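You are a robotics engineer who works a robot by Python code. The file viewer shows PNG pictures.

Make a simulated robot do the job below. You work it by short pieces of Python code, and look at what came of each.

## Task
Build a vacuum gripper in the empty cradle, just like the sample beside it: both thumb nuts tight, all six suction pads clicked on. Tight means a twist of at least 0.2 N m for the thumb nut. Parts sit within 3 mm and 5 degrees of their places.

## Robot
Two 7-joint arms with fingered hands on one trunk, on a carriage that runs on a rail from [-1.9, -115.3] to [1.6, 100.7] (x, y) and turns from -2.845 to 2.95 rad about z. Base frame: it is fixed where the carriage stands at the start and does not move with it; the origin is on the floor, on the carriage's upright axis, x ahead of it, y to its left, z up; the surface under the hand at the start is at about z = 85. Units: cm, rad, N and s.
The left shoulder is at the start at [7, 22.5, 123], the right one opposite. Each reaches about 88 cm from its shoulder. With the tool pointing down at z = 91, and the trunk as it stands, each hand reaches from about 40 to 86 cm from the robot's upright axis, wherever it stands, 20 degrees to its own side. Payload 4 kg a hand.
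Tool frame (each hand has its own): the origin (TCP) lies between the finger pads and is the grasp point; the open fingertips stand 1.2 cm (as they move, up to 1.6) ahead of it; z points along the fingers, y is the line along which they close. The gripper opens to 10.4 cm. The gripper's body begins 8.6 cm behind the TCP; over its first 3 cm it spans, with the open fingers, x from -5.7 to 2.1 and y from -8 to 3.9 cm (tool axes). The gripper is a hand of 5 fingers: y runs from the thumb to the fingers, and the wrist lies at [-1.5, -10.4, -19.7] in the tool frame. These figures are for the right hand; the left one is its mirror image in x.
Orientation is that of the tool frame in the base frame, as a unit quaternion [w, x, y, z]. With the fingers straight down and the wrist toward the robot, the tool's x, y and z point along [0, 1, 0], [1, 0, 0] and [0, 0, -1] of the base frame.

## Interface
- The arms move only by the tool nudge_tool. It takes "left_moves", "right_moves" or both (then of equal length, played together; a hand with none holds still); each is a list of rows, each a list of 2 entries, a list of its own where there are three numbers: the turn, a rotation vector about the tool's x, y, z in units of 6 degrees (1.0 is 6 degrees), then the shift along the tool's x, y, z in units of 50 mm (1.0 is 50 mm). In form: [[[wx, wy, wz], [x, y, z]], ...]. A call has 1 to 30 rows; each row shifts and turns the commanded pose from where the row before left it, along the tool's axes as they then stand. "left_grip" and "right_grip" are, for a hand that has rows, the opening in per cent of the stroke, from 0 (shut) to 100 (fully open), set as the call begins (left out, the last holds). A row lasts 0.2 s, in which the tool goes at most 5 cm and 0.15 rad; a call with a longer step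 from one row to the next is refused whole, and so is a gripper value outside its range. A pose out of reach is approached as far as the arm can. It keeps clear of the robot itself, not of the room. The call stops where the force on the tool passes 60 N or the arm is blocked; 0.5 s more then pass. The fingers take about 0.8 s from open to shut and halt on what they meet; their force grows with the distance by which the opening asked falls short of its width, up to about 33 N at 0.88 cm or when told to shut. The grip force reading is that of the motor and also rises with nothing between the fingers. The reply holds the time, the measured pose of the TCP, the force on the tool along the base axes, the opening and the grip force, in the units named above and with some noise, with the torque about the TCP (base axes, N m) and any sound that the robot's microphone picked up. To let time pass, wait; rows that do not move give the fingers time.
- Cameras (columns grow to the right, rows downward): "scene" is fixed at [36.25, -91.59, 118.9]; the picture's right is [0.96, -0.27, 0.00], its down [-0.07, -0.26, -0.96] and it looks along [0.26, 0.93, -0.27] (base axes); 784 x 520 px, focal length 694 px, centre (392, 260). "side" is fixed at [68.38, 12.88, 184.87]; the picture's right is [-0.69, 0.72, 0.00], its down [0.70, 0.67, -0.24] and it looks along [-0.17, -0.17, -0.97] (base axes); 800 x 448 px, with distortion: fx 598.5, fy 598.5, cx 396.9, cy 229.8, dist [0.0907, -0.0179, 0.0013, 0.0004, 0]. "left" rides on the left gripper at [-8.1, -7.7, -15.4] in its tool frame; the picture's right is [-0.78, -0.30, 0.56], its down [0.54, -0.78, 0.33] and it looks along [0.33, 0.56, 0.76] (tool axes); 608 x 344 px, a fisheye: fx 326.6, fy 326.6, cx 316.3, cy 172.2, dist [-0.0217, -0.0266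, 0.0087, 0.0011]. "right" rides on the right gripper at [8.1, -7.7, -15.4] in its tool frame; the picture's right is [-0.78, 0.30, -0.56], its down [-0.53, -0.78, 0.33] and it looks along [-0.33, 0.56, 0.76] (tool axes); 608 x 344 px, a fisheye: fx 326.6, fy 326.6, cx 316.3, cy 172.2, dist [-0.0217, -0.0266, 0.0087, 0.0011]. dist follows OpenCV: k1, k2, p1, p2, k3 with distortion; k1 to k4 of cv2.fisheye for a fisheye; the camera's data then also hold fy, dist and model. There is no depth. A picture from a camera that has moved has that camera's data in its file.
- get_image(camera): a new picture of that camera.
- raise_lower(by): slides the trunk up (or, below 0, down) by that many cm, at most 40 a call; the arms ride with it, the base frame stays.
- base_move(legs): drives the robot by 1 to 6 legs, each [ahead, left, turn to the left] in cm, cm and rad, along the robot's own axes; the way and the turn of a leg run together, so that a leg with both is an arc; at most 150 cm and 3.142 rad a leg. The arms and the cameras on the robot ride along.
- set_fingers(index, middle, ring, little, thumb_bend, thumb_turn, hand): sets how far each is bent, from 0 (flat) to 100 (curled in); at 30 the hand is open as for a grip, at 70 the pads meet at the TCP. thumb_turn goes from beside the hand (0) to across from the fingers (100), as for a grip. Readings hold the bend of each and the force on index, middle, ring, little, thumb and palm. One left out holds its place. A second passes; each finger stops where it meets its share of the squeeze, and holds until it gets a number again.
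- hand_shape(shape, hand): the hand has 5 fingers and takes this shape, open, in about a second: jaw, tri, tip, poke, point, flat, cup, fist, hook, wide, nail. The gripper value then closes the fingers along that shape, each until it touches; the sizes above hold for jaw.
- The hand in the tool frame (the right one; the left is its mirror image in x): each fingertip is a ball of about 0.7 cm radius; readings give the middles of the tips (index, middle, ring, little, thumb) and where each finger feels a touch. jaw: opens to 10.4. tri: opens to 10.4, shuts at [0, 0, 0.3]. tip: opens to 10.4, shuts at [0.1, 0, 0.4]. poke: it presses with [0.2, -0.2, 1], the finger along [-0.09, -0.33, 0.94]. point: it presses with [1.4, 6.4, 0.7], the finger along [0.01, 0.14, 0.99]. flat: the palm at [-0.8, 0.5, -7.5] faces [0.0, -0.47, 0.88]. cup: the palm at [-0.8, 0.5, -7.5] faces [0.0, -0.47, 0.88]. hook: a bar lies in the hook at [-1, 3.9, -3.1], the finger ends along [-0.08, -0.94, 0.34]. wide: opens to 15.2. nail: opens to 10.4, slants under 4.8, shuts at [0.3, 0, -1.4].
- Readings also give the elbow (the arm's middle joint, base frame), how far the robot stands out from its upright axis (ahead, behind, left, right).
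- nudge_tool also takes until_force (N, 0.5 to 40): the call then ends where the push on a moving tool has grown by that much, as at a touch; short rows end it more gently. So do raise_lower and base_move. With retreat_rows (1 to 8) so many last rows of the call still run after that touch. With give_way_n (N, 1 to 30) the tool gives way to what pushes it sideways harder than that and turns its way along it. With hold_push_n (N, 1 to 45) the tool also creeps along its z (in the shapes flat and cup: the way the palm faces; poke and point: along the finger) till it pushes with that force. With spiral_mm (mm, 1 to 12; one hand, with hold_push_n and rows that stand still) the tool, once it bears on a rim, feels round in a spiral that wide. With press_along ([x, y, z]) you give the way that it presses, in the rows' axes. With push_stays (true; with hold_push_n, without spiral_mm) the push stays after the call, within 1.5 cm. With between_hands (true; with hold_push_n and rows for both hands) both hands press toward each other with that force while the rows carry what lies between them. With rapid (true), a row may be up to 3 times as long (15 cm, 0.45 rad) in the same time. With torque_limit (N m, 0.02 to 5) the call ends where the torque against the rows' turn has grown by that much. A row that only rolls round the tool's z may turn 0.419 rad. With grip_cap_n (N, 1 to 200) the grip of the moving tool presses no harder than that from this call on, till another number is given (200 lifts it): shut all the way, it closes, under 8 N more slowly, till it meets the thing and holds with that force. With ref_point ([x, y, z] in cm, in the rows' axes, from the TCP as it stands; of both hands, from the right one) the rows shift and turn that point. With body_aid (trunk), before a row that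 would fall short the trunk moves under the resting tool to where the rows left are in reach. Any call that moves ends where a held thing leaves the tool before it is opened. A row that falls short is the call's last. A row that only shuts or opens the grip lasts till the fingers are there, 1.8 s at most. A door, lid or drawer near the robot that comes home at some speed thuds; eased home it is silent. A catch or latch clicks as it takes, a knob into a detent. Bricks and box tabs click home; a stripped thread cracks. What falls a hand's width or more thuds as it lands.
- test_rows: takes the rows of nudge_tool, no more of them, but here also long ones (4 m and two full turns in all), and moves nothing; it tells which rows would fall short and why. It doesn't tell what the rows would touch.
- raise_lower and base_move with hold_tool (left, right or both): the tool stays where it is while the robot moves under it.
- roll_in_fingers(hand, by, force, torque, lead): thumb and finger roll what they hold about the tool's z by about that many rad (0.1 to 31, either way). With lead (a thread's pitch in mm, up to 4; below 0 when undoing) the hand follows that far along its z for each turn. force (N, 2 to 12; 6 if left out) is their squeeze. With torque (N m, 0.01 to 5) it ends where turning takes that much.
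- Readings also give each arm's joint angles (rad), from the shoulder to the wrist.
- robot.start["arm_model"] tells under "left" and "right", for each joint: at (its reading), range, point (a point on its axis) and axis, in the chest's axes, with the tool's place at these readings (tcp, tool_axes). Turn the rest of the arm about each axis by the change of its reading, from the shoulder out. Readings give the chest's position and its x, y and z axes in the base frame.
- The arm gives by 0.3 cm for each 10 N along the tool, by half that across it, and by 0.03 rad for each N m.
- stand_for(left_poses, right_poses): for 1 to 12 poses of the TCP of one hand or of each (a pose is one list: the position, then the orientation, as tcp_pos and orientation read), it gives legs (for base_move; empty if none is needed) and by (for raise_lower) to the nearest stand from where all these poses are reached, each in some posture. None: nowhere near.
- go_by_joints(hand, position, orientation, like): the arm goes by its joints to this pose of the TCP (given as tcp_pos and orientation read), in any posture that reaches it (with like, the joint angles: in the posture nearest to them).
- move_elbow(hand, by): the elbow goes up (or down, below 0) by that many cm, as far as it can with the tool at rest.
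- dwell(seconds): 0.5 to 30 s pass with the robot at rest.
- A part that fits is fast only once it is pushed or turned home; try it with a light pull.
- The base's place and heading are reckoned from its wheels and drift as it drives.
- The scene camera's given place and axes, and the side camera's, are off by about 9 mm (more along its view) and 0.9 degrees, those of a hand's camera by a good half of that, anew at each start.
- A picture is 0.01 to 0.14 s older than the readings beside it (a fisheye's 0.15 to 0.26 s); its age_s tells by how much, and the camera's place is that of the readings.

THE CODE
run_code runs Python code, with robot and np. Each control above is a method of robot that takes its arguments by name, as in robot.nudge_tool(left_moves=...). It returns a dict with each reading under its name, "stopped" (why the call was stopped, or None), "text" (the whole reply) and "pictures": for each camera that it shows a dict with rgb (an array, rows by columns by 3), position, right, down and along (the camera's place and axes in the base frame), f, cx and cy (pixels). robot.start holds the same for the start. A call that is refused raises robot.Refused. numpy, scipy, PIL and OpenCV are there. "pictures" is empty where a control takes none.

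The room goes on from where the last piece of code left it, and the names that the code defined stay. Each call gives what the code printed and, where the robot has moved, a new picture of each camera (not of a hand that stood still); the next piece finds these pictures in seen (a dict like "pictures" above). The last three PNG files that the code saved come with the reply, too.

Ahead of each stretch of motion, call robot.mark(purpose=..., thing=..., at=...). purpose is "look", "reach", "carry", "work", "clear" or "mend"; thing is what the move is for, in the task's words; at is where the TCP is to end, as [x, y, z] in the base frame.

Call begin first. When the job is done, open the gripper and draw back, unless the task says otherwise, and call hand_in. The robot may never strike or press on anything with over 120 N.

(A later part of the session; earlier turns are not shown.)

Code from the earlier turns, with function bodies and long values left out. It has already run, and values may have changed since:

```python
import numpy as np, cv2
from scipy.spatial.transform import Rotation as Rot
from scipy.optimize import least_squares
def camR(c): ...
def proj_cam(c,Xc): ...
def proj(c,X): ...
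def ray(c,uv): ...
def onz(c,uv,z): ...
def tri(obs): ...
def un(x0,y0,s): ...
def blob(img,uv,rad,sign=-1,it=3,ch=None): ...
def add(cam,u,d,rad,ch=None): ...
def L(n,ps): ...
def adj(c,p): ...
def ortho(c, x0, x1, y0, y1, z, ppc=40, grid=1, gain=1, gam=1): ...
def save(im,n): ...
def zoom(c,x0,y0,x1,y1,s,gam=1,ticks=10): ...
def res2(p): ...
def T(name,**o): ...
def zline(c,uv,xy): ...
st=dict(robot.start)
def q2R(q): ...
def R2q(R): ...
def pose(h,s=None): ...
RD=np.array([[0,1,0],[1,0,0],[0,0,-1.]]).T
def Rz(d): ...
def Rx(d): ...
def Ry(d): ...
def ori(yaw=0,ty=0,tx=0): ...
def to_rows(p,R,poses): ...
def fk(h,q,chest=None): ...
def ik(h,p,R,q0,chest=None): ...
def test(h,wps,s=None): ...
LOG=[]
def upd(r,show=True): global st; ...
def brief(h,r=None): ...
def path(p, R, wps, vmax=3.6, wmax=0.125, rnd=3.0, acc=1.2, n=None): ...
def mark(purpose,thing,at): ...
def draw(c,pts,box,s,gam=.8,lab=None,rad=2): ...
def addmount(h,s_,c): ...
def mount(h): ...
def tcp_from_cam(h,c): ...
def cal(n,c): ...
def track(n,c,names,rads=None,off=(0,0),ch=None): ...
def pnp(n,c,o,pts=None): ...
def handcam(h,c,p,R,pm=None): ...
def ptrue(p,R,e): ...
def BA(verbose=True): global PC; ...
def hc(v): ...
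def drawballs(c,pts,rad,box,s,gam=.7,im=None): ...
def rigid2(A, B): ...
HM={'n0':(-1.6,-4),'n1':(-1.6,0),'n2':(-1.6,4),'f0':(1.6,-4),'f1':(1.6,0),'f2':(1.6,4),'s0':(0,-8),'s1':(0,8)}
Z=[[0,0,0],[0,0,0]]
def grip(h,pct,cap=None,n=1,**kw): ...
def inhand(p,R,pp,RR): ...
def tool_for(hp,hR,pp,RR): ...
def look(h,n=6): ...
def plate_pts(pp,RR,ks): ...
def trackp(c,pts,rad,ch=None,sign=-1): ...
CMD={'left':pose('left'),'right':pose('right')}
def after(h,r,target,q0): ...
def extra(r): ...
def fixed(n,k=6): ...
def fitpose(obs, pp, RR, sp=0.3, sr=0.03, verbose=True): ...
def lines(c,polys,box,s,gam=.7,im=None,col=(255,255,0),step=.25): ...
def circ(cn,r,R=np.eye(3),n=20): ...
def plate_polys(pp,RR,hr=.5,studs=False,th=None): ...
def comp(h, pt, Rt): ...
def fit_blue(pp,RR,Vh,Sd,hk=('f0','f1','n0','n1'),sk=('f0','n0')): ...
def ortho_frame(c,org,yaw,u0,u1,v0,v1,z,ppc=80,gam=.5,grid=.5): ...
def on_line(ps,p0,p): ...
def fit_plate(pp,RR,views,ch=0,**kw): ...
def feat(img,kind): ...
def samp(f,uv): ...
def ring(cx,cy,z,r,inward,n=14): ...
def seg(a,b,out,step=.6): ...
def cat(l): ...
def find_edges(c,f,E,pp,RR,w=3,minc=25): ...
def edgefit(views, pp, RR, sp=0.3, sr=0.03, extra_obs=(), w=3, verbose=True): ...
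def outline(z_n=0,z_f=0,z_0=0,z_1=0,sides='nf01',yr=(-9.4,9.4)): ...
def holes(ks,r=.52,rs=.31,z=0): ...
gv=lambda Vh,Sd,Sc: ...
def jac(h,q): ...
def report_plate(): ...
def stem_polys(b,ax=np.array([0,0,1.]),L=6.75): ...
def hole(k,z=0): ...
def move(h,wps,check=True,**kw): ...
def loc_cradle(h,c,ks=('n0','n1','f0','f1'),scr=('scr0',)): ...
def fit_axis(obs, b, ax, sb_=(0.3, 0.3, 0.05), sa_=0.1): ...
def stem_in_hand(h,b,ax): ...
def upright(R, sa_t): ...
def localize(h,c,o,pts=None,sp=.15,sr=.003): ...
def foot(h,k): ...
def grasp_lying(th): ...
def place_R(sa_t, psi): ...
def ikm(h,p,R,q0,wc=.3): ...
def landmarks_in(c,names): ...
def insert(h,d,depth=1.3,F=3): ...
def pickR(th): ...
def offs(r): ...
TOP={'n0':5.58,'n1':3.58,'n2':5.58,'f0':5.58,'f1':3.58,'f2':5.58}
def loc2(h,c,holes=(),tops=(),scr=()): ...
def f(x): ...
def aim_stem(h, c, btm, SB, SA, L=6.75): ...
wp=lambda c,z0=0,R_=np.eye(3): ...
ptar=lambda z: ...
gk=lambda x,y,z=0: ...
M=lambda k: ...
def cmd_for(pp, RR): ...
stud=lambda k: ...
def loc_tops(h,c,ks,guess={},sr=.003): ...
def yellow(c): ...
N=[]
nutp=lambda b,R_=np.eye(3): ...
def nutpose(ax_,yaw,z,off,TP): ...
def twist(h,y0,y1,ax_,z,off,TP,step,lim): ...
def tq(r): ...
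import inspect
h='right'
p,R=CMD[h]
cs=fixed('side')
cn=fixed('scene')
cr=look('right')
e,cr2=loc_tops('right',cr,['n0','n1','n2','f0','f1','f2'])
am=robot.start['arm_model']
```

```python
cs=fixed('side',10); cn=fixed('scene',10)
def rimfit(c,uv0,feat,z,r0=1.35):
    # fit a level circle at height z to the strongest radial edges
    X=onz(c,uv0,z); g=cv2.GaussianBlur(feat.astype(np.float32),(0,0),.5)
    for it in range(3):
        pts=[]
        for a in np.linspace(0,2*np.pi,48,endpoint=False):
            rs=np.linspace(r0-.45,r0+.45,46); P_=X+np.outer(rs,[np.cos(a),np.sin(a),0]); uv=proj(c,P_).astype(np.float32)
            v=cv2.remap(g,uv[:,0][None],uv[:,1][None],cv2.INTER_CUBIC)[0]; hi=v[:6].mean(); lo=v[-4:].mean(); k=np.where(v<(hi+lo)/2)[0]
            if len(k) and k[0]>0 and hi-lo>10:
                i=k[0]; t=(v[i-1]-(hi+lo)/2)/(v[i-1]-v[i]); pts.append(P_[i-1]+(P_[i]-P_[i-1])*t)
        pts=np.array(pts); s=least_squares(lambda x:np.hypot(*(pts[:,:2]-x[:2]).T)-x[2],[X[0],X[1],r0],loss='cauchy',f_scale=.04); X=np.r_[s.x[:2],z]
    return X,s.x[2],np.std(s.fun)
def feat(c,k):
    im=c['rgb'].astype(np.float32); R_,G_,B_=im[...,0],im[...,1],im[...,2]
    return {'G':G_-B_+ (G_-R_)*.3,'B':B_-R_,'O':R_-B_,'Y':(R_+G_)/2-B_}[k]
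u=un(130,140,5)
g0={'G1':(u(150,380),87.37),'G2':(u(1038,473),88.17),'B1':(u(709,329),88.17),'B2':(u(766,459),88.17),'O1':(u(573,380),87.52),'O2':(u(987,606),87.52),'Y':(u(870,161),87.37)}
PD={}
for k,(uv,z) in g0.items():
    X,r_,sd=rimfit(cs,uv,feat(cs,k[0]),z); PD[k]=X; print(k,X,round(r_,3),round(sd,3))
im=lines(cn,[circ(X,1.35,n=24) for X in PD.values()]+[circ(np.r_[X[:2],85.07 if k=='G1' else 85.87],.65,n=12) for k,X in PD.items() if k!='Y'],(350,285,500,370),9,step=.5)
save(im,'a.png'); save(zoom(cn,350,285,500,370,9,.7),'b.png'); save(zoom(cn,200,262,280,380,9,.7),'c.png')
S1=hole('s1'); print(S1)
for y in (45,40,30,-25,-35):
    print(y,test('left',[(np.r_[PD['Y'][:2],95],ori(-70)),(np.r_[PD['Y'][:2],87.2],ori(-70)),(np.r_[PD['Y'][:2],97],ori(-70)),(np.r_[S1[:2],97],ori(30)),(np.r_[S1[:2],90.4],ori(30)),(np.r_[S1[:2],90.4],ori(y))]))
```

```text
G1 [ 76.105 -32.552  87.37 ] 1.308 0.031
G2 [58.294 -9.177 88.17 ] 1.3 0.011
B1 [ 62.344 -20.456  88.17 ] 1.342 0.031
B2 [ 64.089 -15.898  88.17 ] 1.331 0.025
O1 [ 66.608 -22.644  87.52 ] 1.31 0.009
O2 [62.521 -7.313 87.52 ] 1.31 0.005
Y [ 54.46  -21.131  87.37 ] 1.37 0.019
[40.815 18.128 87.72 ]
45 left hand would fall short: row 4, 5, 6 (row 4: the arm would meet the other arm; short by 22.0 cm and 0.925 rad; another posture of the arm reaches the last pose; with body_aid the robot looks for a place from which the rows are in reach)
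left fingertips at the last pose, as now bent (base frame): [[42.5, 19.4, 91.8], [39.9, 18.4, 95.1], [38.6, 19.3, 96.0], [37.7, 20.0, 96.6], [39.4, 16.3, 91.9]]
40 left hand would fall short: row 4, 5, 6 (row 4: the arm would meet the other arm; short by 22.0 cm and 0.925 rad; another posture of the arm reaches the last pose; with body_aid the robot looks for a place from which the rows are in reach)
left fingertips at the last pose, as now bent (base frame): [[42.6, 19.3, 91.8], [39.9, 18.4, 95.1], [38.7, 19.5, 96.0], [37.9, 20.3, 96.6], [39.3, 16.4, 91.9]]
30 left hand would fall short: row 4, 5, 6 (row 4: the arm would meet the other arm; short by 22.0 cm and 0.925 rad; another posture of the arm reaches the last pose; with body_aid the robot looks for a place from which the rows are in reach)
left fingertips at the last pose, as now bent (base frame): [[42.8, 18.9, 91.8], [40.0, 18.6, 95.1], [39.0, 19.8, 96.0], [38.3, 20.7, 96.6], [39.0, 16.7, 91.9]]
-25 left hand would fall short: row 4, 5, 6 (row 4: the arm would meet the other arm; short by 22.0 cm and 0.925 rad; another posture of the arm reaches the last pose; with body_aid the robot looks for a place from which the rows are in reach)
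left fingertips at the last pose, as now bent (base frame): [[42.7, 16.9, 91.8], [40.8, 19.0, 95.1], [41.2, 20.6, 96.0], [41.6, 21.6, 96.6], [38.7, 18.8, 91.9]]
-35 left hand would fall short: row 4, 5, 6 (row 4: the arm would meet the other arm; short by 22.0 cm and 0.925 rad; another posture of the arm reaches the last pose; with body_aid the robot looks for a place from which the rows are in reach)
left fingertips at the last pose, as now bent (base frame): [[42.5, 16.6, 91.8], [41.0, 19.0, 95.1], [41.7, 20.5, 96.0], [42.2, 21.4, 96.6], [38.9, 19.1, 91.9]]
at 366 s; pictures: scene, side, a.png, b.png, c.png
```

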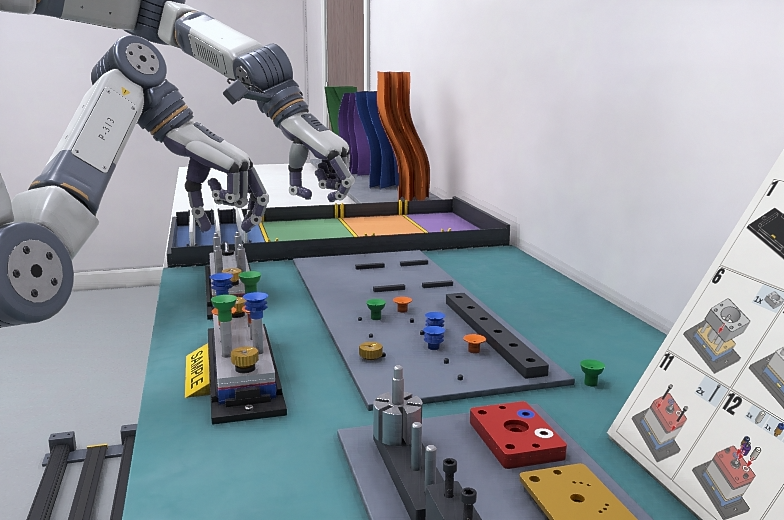

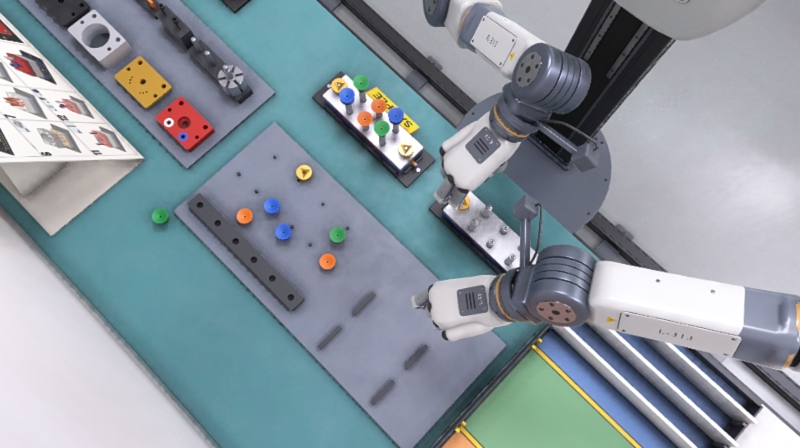

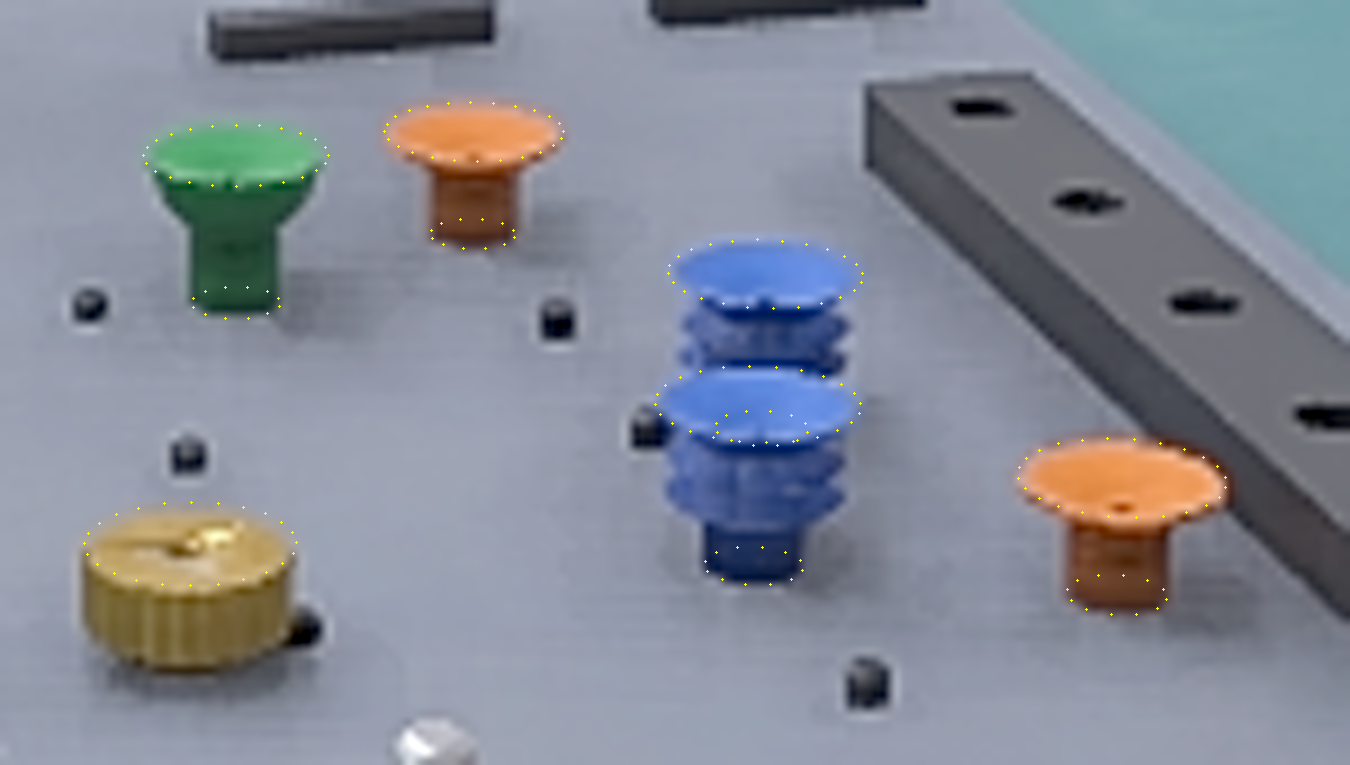

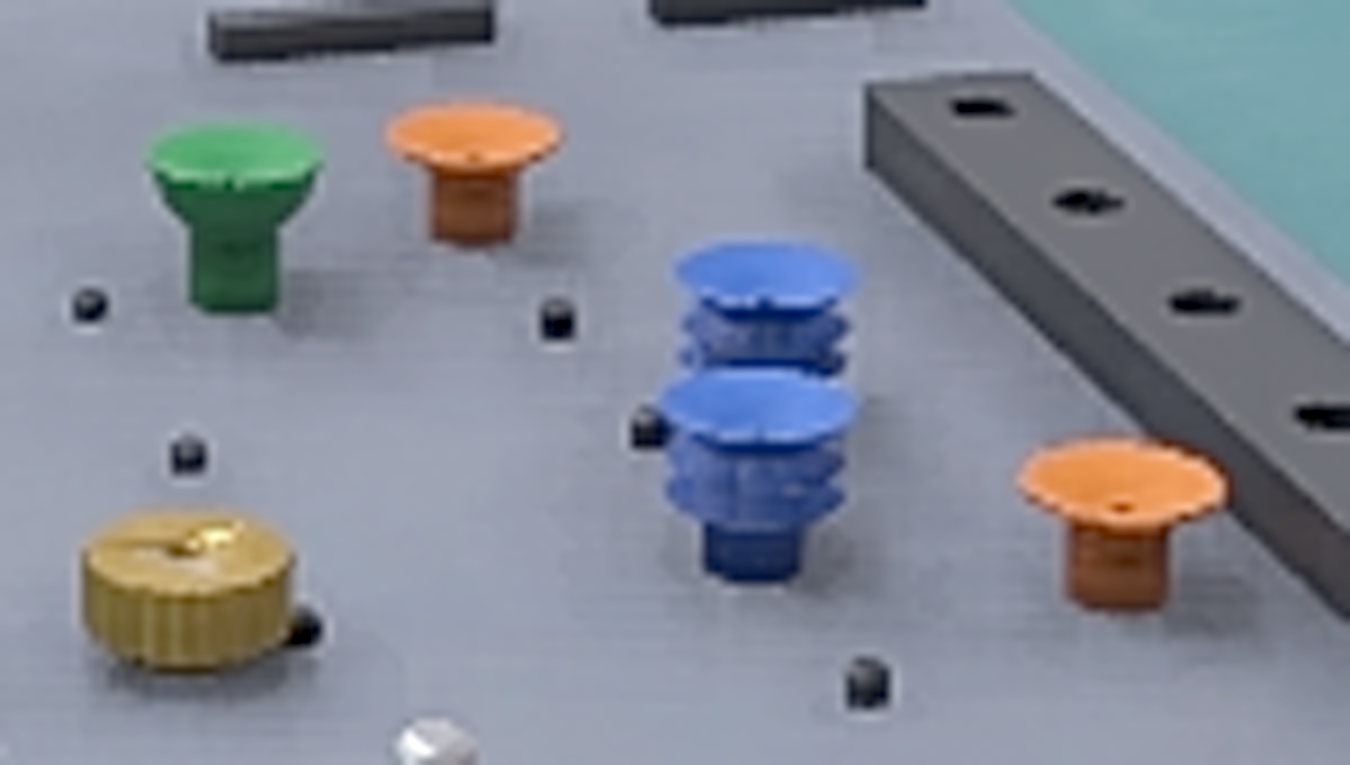

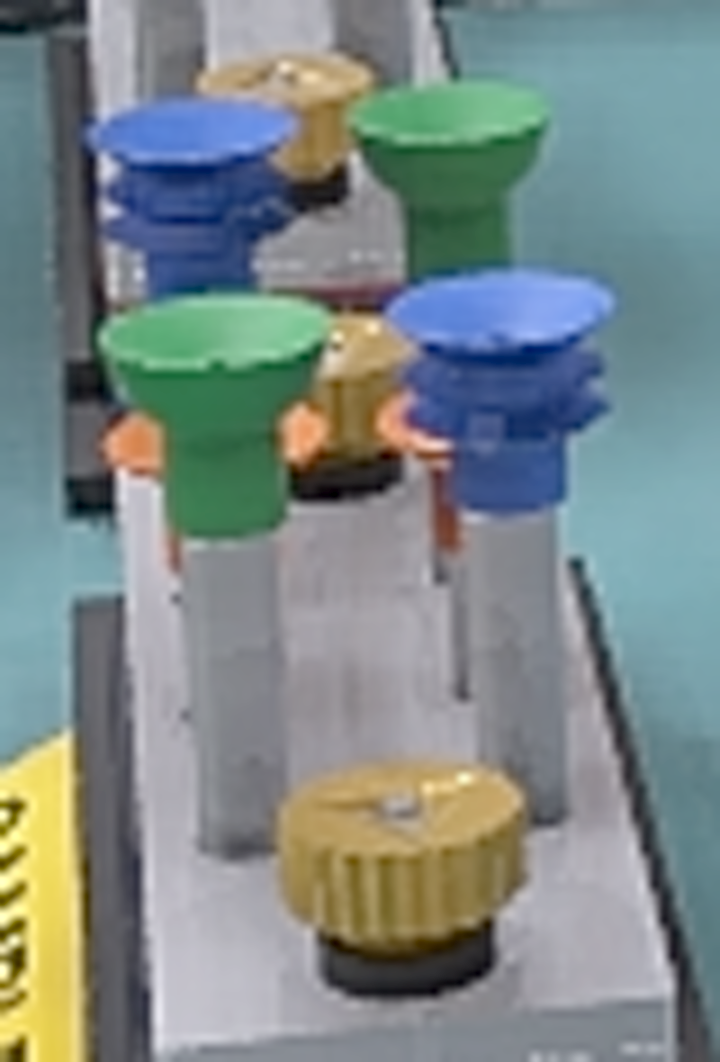

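```python
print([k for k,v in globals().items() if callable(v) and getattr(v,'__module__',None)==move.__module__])
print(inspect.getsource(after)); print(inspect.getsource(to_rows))
TPL=np.array([0,.10,.36])
def rows2(wl,wr,**pk):
    n=max(len(path(*CMD['left'],wl,**pk)),len(path(*CMD['right'],wr,**pk)))
    pl=path(*CMD['left'],wl,n=n,**pk); pr=path(*CMD['right'],wr,n=n,**pk)
    return to_rows(*CMD['left'],pl),to_rows(*CMD['right'],pr)
print(CMD['left'][0],pose('left')[0])
NB=np.r_[PD['Y'][:2],85.87]
Rn=ori(-70); pn=NB+[0,0,1.0]-Rn@TPL
wl=[(pn+[0,4,9],ori(-66)),(pn+[0,0,2.2],Rn)]
wr=[(np.array([48,-16,101.]),ori(15)),(np.array([67,-33,100.]),ori(45))]
a,b=rows2(wl,wr,vmax=4.2)
print(len(a)); print(robot.test_rows(left_moves=a,right_moves=b)['text'])
```

```text
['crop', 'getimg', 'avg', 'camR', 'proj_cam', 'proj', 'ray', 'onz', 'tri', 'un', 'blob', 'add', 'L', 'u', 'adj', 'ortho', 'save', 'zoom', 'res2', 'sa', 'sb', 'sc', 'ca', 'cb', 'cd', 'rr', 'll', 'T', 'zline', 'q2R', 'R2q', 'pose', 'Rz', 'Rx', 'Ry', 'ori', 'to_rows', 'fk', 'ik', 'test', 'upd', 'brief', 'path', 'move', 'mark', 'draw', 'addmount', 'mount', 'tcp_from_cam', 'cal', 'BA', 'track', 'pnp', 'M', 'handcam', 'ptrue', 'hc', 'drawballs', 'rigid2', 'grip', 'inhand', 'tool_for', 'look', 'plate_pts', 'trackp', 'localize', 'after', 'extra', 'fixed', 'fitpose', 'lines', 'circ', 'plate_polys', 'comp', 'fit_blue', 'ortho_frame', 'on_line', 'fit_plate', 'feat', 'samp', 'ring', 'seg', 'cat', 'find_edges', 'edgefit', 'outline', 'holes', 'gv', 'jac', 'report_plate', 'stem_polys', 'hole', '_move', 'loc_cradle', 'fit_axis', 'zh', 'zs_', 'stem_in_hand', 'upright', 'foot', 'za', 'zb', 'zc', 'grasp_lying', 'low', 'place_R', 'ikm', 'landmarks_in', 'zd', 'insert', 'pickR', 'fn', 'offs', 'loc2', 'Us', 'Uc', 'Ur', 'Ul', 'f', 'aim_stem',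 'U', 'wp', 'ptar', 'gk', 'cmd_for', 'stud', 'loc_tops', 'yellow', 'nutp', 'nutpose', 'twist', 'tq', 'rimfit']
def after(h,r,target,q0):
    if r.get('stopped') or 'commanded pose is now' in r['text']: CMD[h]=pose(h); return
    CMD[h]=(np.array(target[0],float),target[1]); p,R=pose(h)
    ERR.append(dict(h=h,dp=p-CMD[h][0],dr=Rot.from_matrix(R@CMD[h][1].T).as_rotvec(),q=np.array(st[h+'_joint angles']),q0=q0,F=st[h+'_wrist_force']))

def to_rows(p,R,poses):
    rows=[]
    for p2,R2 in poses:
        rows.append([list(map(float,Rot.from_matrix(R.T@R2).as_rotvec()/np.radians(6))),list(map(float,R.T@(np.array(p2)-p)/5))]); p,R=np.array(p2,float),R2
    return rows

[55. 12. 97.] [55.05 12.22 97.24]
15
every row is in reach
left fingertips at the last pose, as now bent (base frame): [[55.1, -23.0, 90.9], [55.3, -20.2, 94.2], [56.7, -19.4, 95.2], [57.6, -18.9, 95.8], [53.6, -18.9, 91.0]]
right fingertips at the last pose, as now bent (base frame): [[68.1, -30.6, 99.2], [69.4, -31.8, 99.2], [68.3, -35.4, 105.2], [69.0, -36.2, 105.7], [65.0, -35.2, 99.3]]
at 366 s; pictures: scene, side
```

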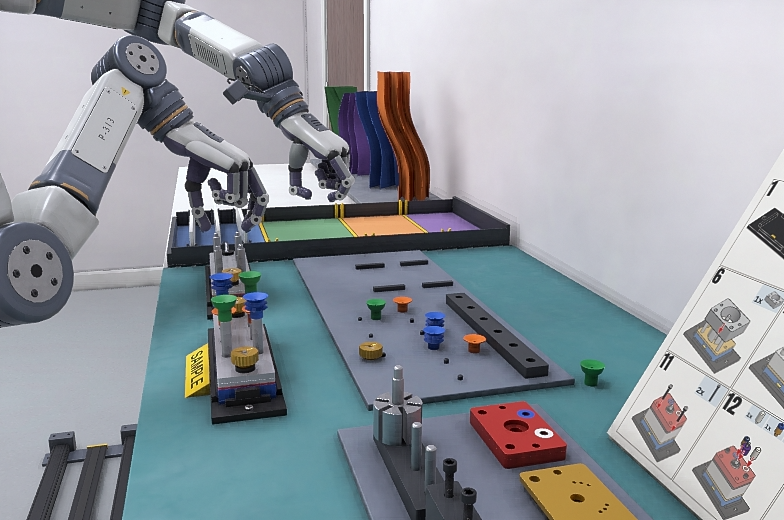

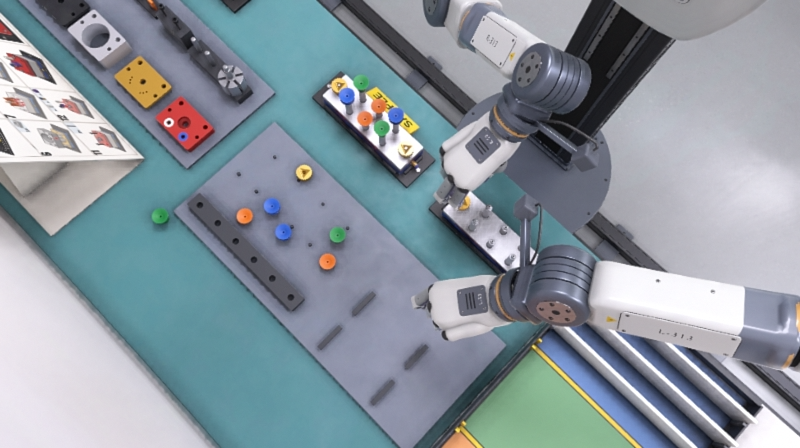

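```python
mark('reach','thumb nut',pn)
r=upd(robot.hand_shape(shape='tri',hand='left'))
a=[Z]*4+a; b=b+[Z]*4
a+= [Z]*2; b+=[Z]*2
print(robot.test_rows(left_moves=a,right_moves=b)['text'].split('\n')[0])
r=upd(robot.nudge_tool(left_moves=a,right_moves=b,left_grip=36.,right_grip=35.))
extra(r)
CMD['left']=wl[-1] if not r['stopped'] else pose('left'); CMD['right']=wr[-1] if not r['stopped'] else pose('right')
brief('left'); brief('right')
for y in (45,40,30,-25,-35):
    print(y,test('left',[(pn,Rn),(pn+[0,3,9],ori(-65)),(np.r_[S1[:2],97]+[3,-3,0],ori(30)),(np.r_[S1[:2],90.4],ori(35)),(np.r_[S1[:2],90.4],ori(y))]).split('\n')[0])
cl=look('left'); cs=fixed('side'); cn=fixed('scene')
h='left'; p,R=pose(h); tips=np.array(st['left_fingertips']); tw=p+tips[[0,1,4]]@R.T
uv=proj(cl,NB+[0,0,1.5])[0]; print(uv)
x0,y0=int(uv[0])-80,int(uv[1])-75
im=lines(cl,nutp(NB),(x0,y0,x0+160,y0+130),6); im=drawballs(cl,tw,.7,(x0,y0,x0+160,y0+130),6,im=im); save(im,'a.png')
im=lines(cn,nutp(NB),(335,300,415,370),10); im=drawballs(cn,tw,.7,(335,300,415,370),10,im=im); save(im,'b.png')
```

```text
every row is in reach
   > left_mean force: [-0.11, 0.06, 0.05]
   > right_mean force: [-0.08, -0.1, -0.26]
left t 371.7 stop: None pos [ 54.6  -20.79  89.41] rot(vs down,deg) [  0.518   0.345 -69.718] F [0.3, -0.1, 0.1] T [-0.02, 0.03, -0.02] w 3.87 gf 0.1
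   tips [[-0.78, 2.64, 0.45], [0.85, 2.63, 0.34], [2.47, -0.7, -5.44], [3.63, -0.8, -6.12], [-0.01, -2.62, 0.34]] ff [0.0, 0.0, 0.0, 0.0, 0.0, 0.0] q [1.18, -0.112, -1.658, 0.984, 1.323, -0.689, -0.103] chest z 130.49
right t 371.7 stop: None pos [ 67.01 -33.17  99.51] rot(vs down,deg) [ 0.249  0.083 44.972] F [-0.2, -1.3, -0.3] T [0.02, -0.01, 0.01] w 3.51 gf 0.0
   tips [[0.81, 2.52, 0.45], [-0.95, 2.51, 0.43], [-2.57, -0.67, -5.59], [-3.57, -0.83, -6.2], [-0.01, -2.61, 0.36]] ff [0.1, 0.0, 0.0, 0.0, 0.0, 0.1] q [0.824, 0.581, -0.339, 1.117, 1.114, -1.368, -0.761] chest z 130.49
45 every row is in reach
40 every row is in reach
30 every row is in reach
-25 every row is in reach
-35 every row is in reach
[330.956 225.382]
at 372 s; pictures: scene, right, left, side, a.png, b.png
```

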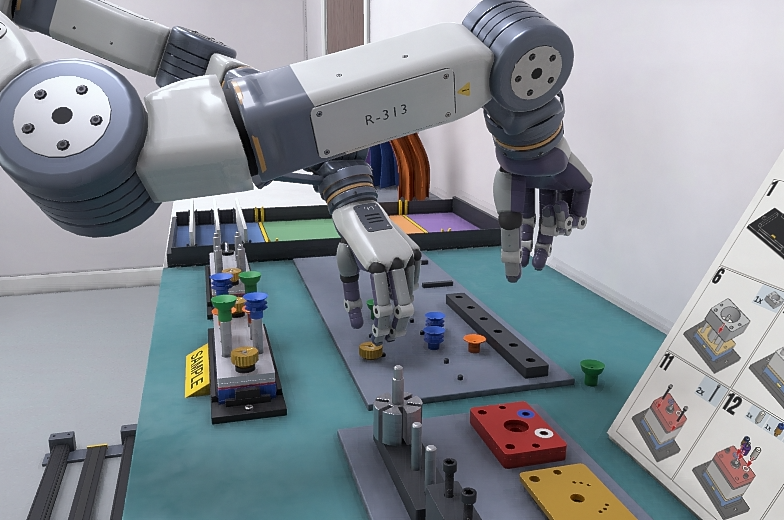

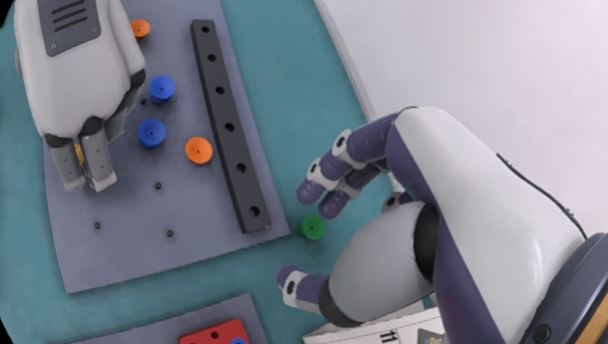

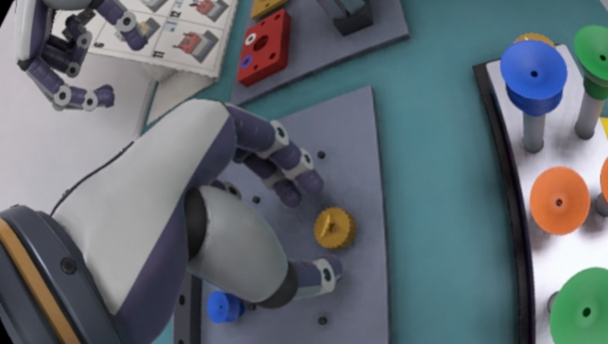

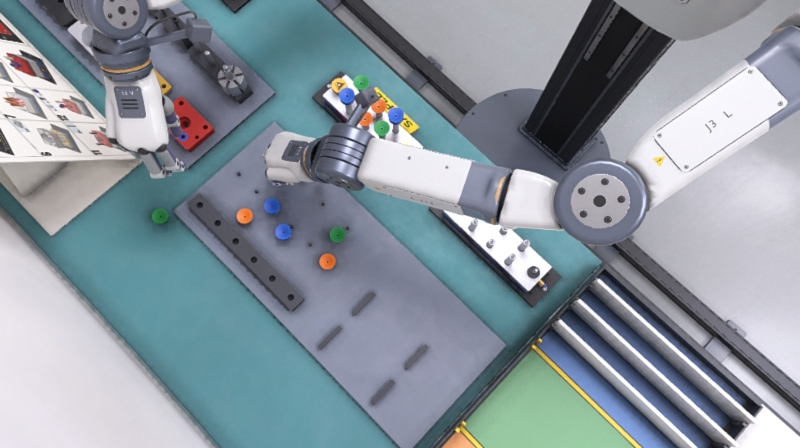

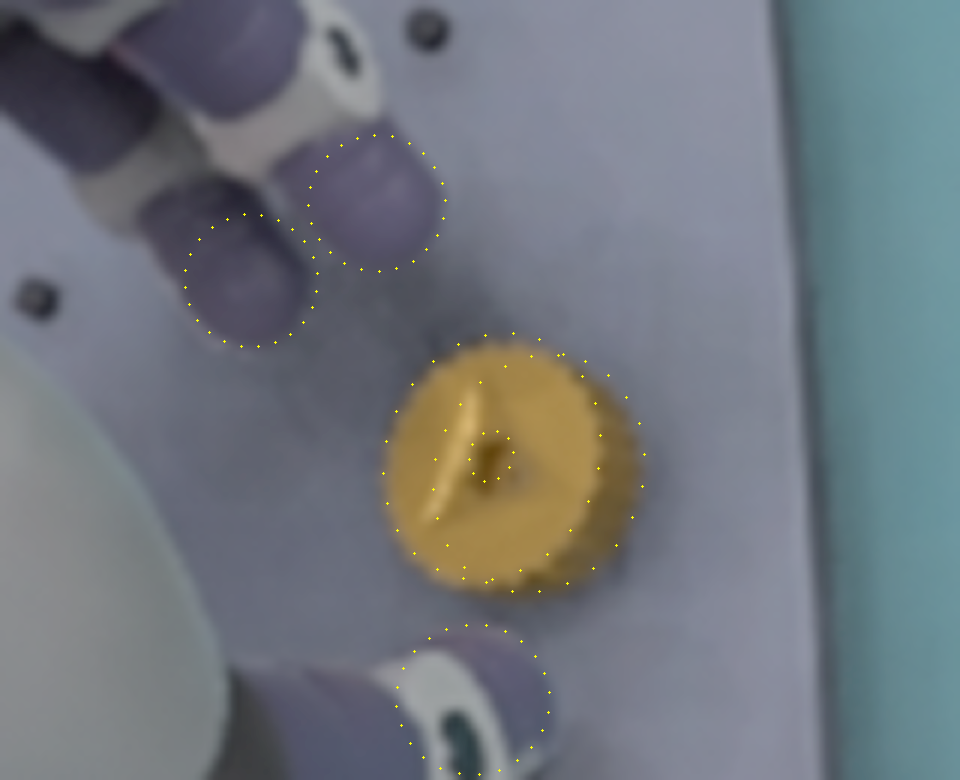

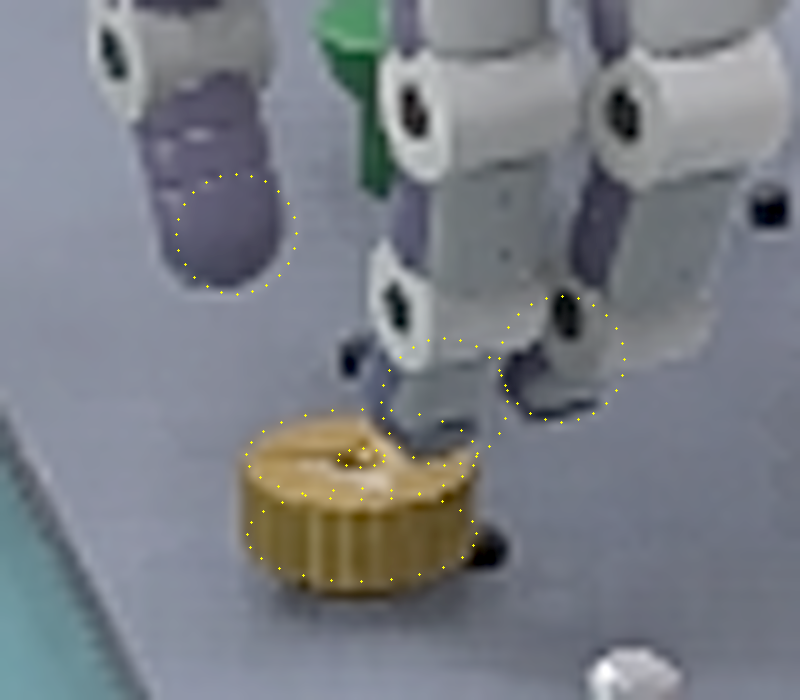

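```python
h='left'
pc_,Rc=CMD[h]; d=np.array([-.10,-.24,-2.2])
r=move(h,[(pc_+d*[1,1,.45],Rc),(pc_+d,Rc)],vmax=.7,acc=.35,rnd=.4,until_force=4)
r=grip(h,0,cap=6,n=1)
cl=look('left',4); p,R=pose(h); tips=np.array(st['left_fingertips']); tw=p+tips[[0,1,4]]@R.T
print(st.get('left_touch'))
uv=proj(cl,NB+[0,0,1.5])[0]; x0,y0=int(uv[0])-70,int(uv[1])-60
im=lines(cl,nutp(NB),(x0,y0,x0+140,y0+120),7); im=drawballs(cl,tw,.7,(x0,y0,x0+140,y0+120),7,im=im); save(im,'a.png')
cn=fixed('scene',4); im=lines(cn,nutp(NB),(335,310,415,375),10); im=drawballs(cn,tw,.7,(335,310,415,375),10,im=im); save(im,'b.png')
```

```text
left t 373.3 stop: None pos [ 54.48 -21.09  87.27] rot(vs down,deg) [  0.517   0.172 -69.851] F [0.1, 0.2, -0.1] T [0.01, 0.0, 0.0] w 3.87 gf 0.0
   tips [[-0.78, 2.64, 0.45], [0.85, 2.63, 0.34], [2.47, -0.7, -5.44], [3.63, -0.8, -6.12], [-0.01, -2.62, 0.34]] ff [0.0, 0.0, 0.1, 0.0, 0.0, 0.0] q [1.112, -0.133, -1.606, 0.929, 1.272, -0.693, -0.154] chest z 130.42
   err [0.154 0.187 0.04 ] [ 0.491 -0.146  0.149]
left t 374.7 stop: None pos [ 54.49 -21.07  87.25] rot(vs down,deg) [  0.345   0.345 -69.851] F [-0.9, -0.9, 0.4] T [0.01, 0.01, 0.02] w 2.3 gf 5.0
   tips [[-0.95, 1.76, 0.31], [0.85, 1.89, 0.4], [2.48, -0.74, -5.69], [3.62, -0.83, -6.33], [0.02, -1.71, 0.26]] ff [1.1, 2.1, 0.1, 0.0, 3.2, 0.0] q [1.112, -0.133, -1.606, 0.929, 1.272, -0.693, -0.154] chest z 130.42
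[[-0.54, 1.4, 0.23], [0.75, 1.36, 0.39], None, None, [-0.12, -1.11, 0.37]]
at 375 s; pictures: scene, left, side, a.png, b.png
```

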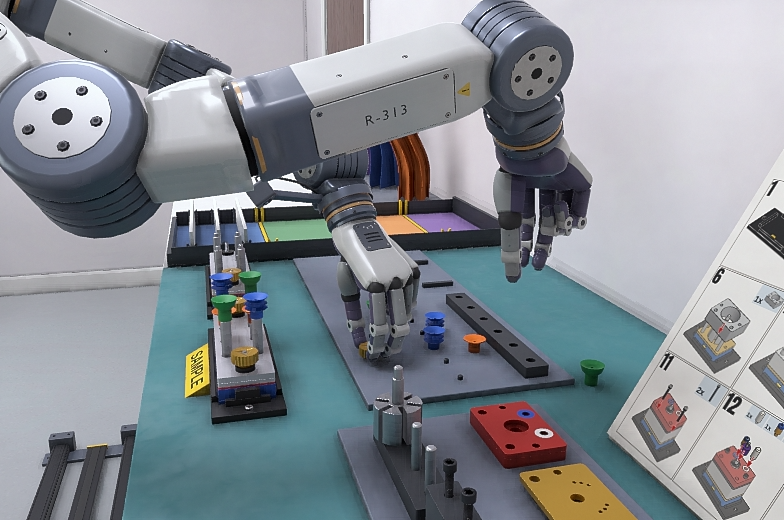

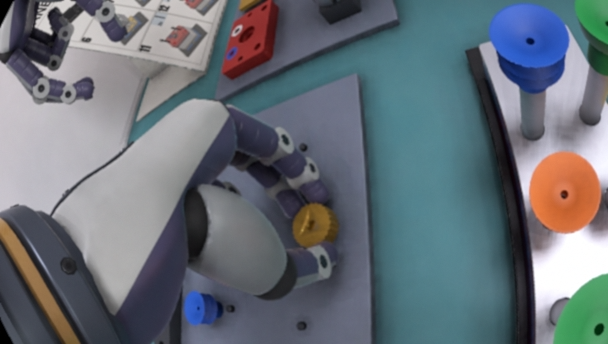

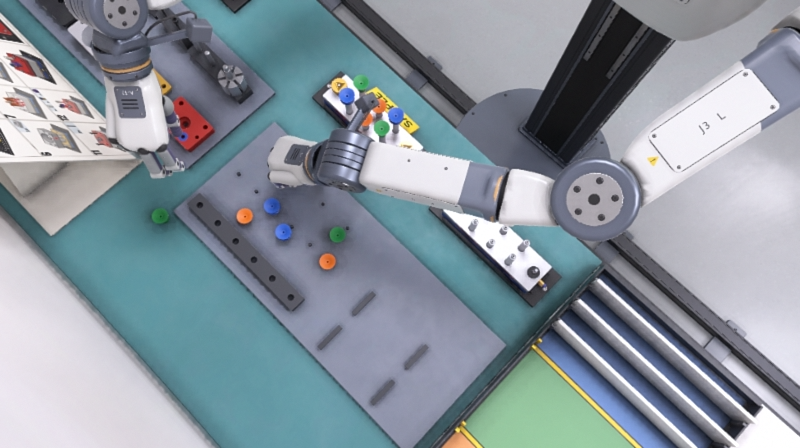

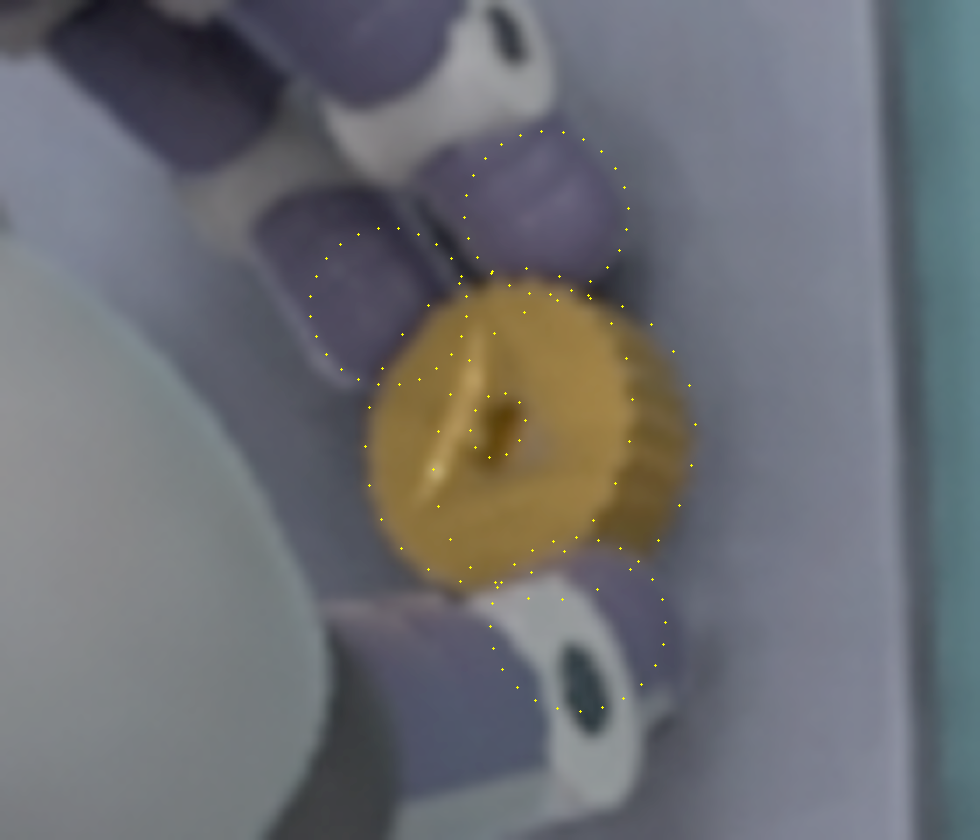

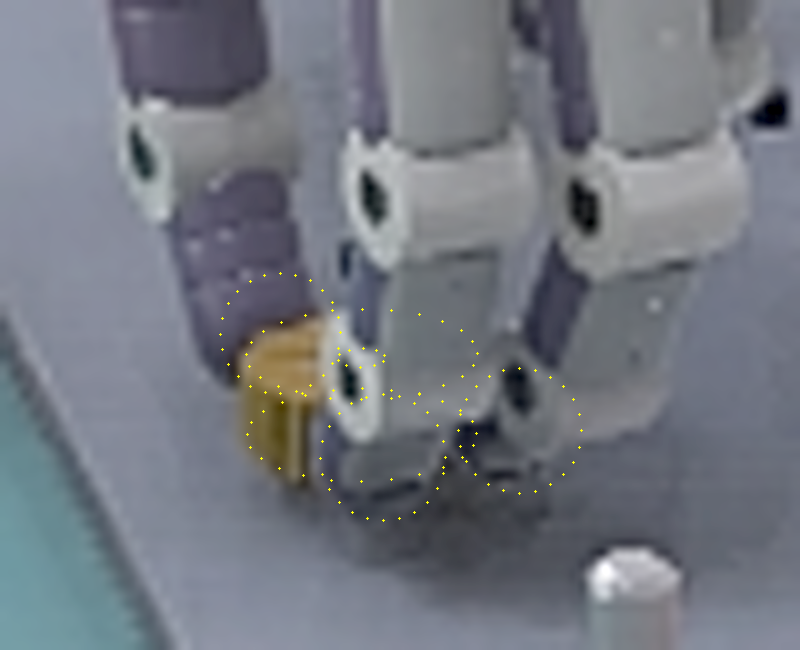

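```python
hp_n,hR_n=inhand(*pose('left'),NB,np.eye(3)); print(hp_n)
cs=fixed('side',4)
save(zoom(cs,480,220,720,400,5),'a.png'); save(zoom(cn,160,185,300,290,8),'b.png')
```

```text
[-0.051  0.058  1.38 ]
at 375 s; pictures: a.png, b.png
```

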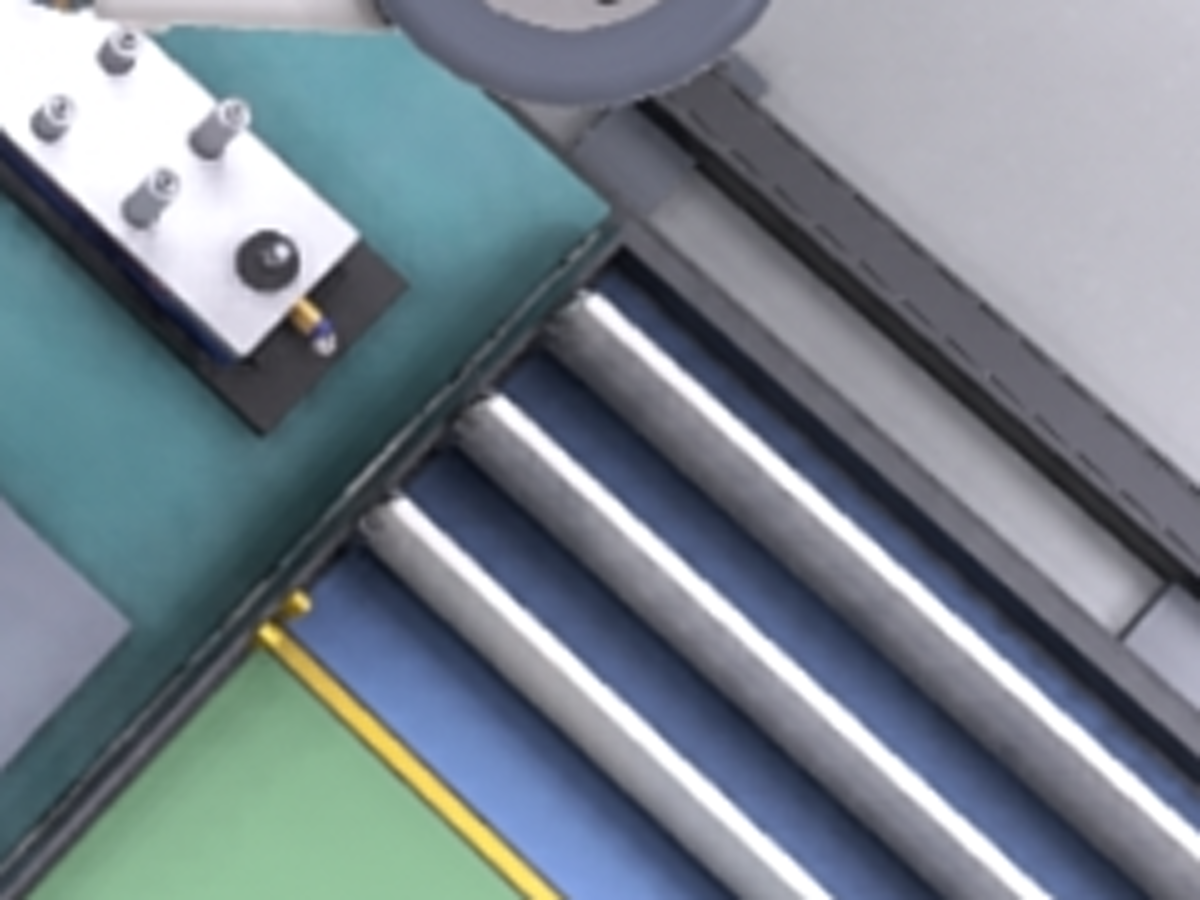

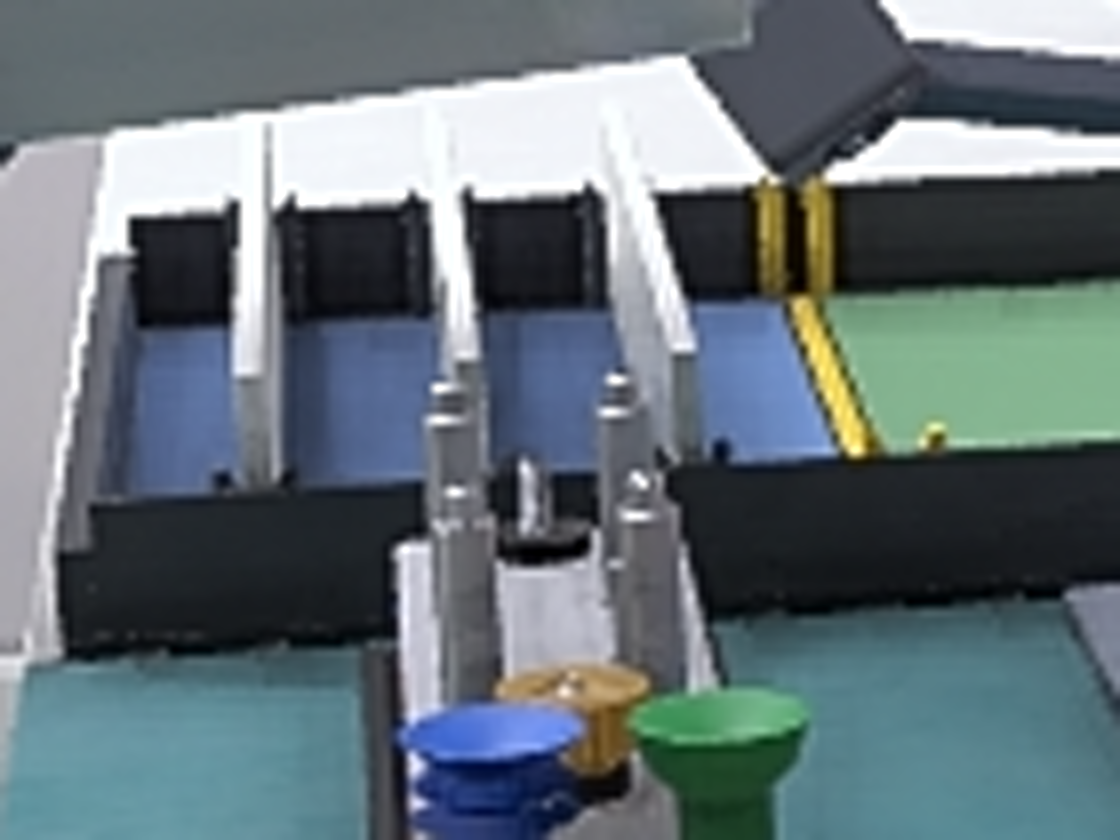

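```python
ua=un(480,220,5); ub=un(160,185,8)
for A_,B_ in [((590,294),(248,376)),((490,397),(466,362)),((393,498),(683,352))]: print(tri([(cs,ua(*A_)),(cn,ub(*B_))])[0])
h='left'; pc_,Rc=CMD[h]
hp_n=np.array([-.03,.08,1.38])
Rp=ori(35); pp=np.r_[S1[:2],91.15]-Rp@hp_n
mark('carry','thumb nut',pp-[0,0,1.5])
wps=[(pc_+[0,0,4],Rc),(np.array([52,-10,97.]),ori(-45)),(np.array([47,14,97.]),ori(20)),(pp+[.8,0,3.],Rp),(pp,Rp)]
r=move(h,wps,vmax=4.2,wmax=.14,acc=1.2,hold=2)
cl=look('left',5); cn=fixed('scene',4); cs=fixed('side',3)
e,cl2=loc_tops('left',cl,['n0','n1','n2','f0','f1','f2'])
p,R=ptrue(*pose(h),e); nb=p+R@hp_n; print('nut bottom',nb,'vs stud',nb-np.r_[S1[:2],90.6])
uv=proj(cl2,nb)[0]; x0,y0=int(uv[0])-70,int(uv[1])-60
im=lines(cl2,nutp(nb)+[circ(np.r_[S1[:2],90.6],.3,n=10),circ(np.r_[S1[:2],89.2],.95)]+[circ(hole(k,TOP[k]),.3,n=10) for k in TOP],(x0,y0-30,x0+200,y0+120),6); save(im,'a.png')
im=lines(cn,nutp(nb)+[circ(np.r_[S1[:2],90.6],.3,n=10)],(200,215,260,270),14); save(im,'b.png')
```

```text
[35.422 25.769 90.958]
[39.973 25.608 90.978]
[44.456 25.462 90.957]
left t 379.0 stop: None pos [40.72 18.42 92.7 ] rot(vs down,deg) [ 0.082 -0.247 35.23 ] F [-0.3, 0.1, -0.6] T [0.0, -0.01, -0.02] w 2.15 gf 6.6
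   tips [[-0.95, 1.79, 0.37], [0.91, 1.76, 0.42], [2.47, -0.41, -6.47], [3.69, -0.55, -7.13], [0.02, -1.71, 0.26]] ff [2.1, 3.5, 0.0, 0.0, 5.4, 0.1] q [0.876, 0.789, -1.513, 2.269, 0.337, -1.855, 2.011] chest z 130.42
   err [-0.013  0.313  0.17 ] [ 0.15  -0.207  0.23 ]
   > left_mean force: [-0.19, -0.07, -0.48]
   > right_mean force: [0.48, 0.06, -0.02]
loc e [-0.036  0.088  0.093] [-0.001  0.021 -0.525] res [0.5 0.2 0.2 1.  0.4 0.3]
nut bottom [40.772 18.532 91.413] vs stud [-0.044  0.404  0.813]
at 379 s; pictures: scene, left, side, a.png, b.png
```

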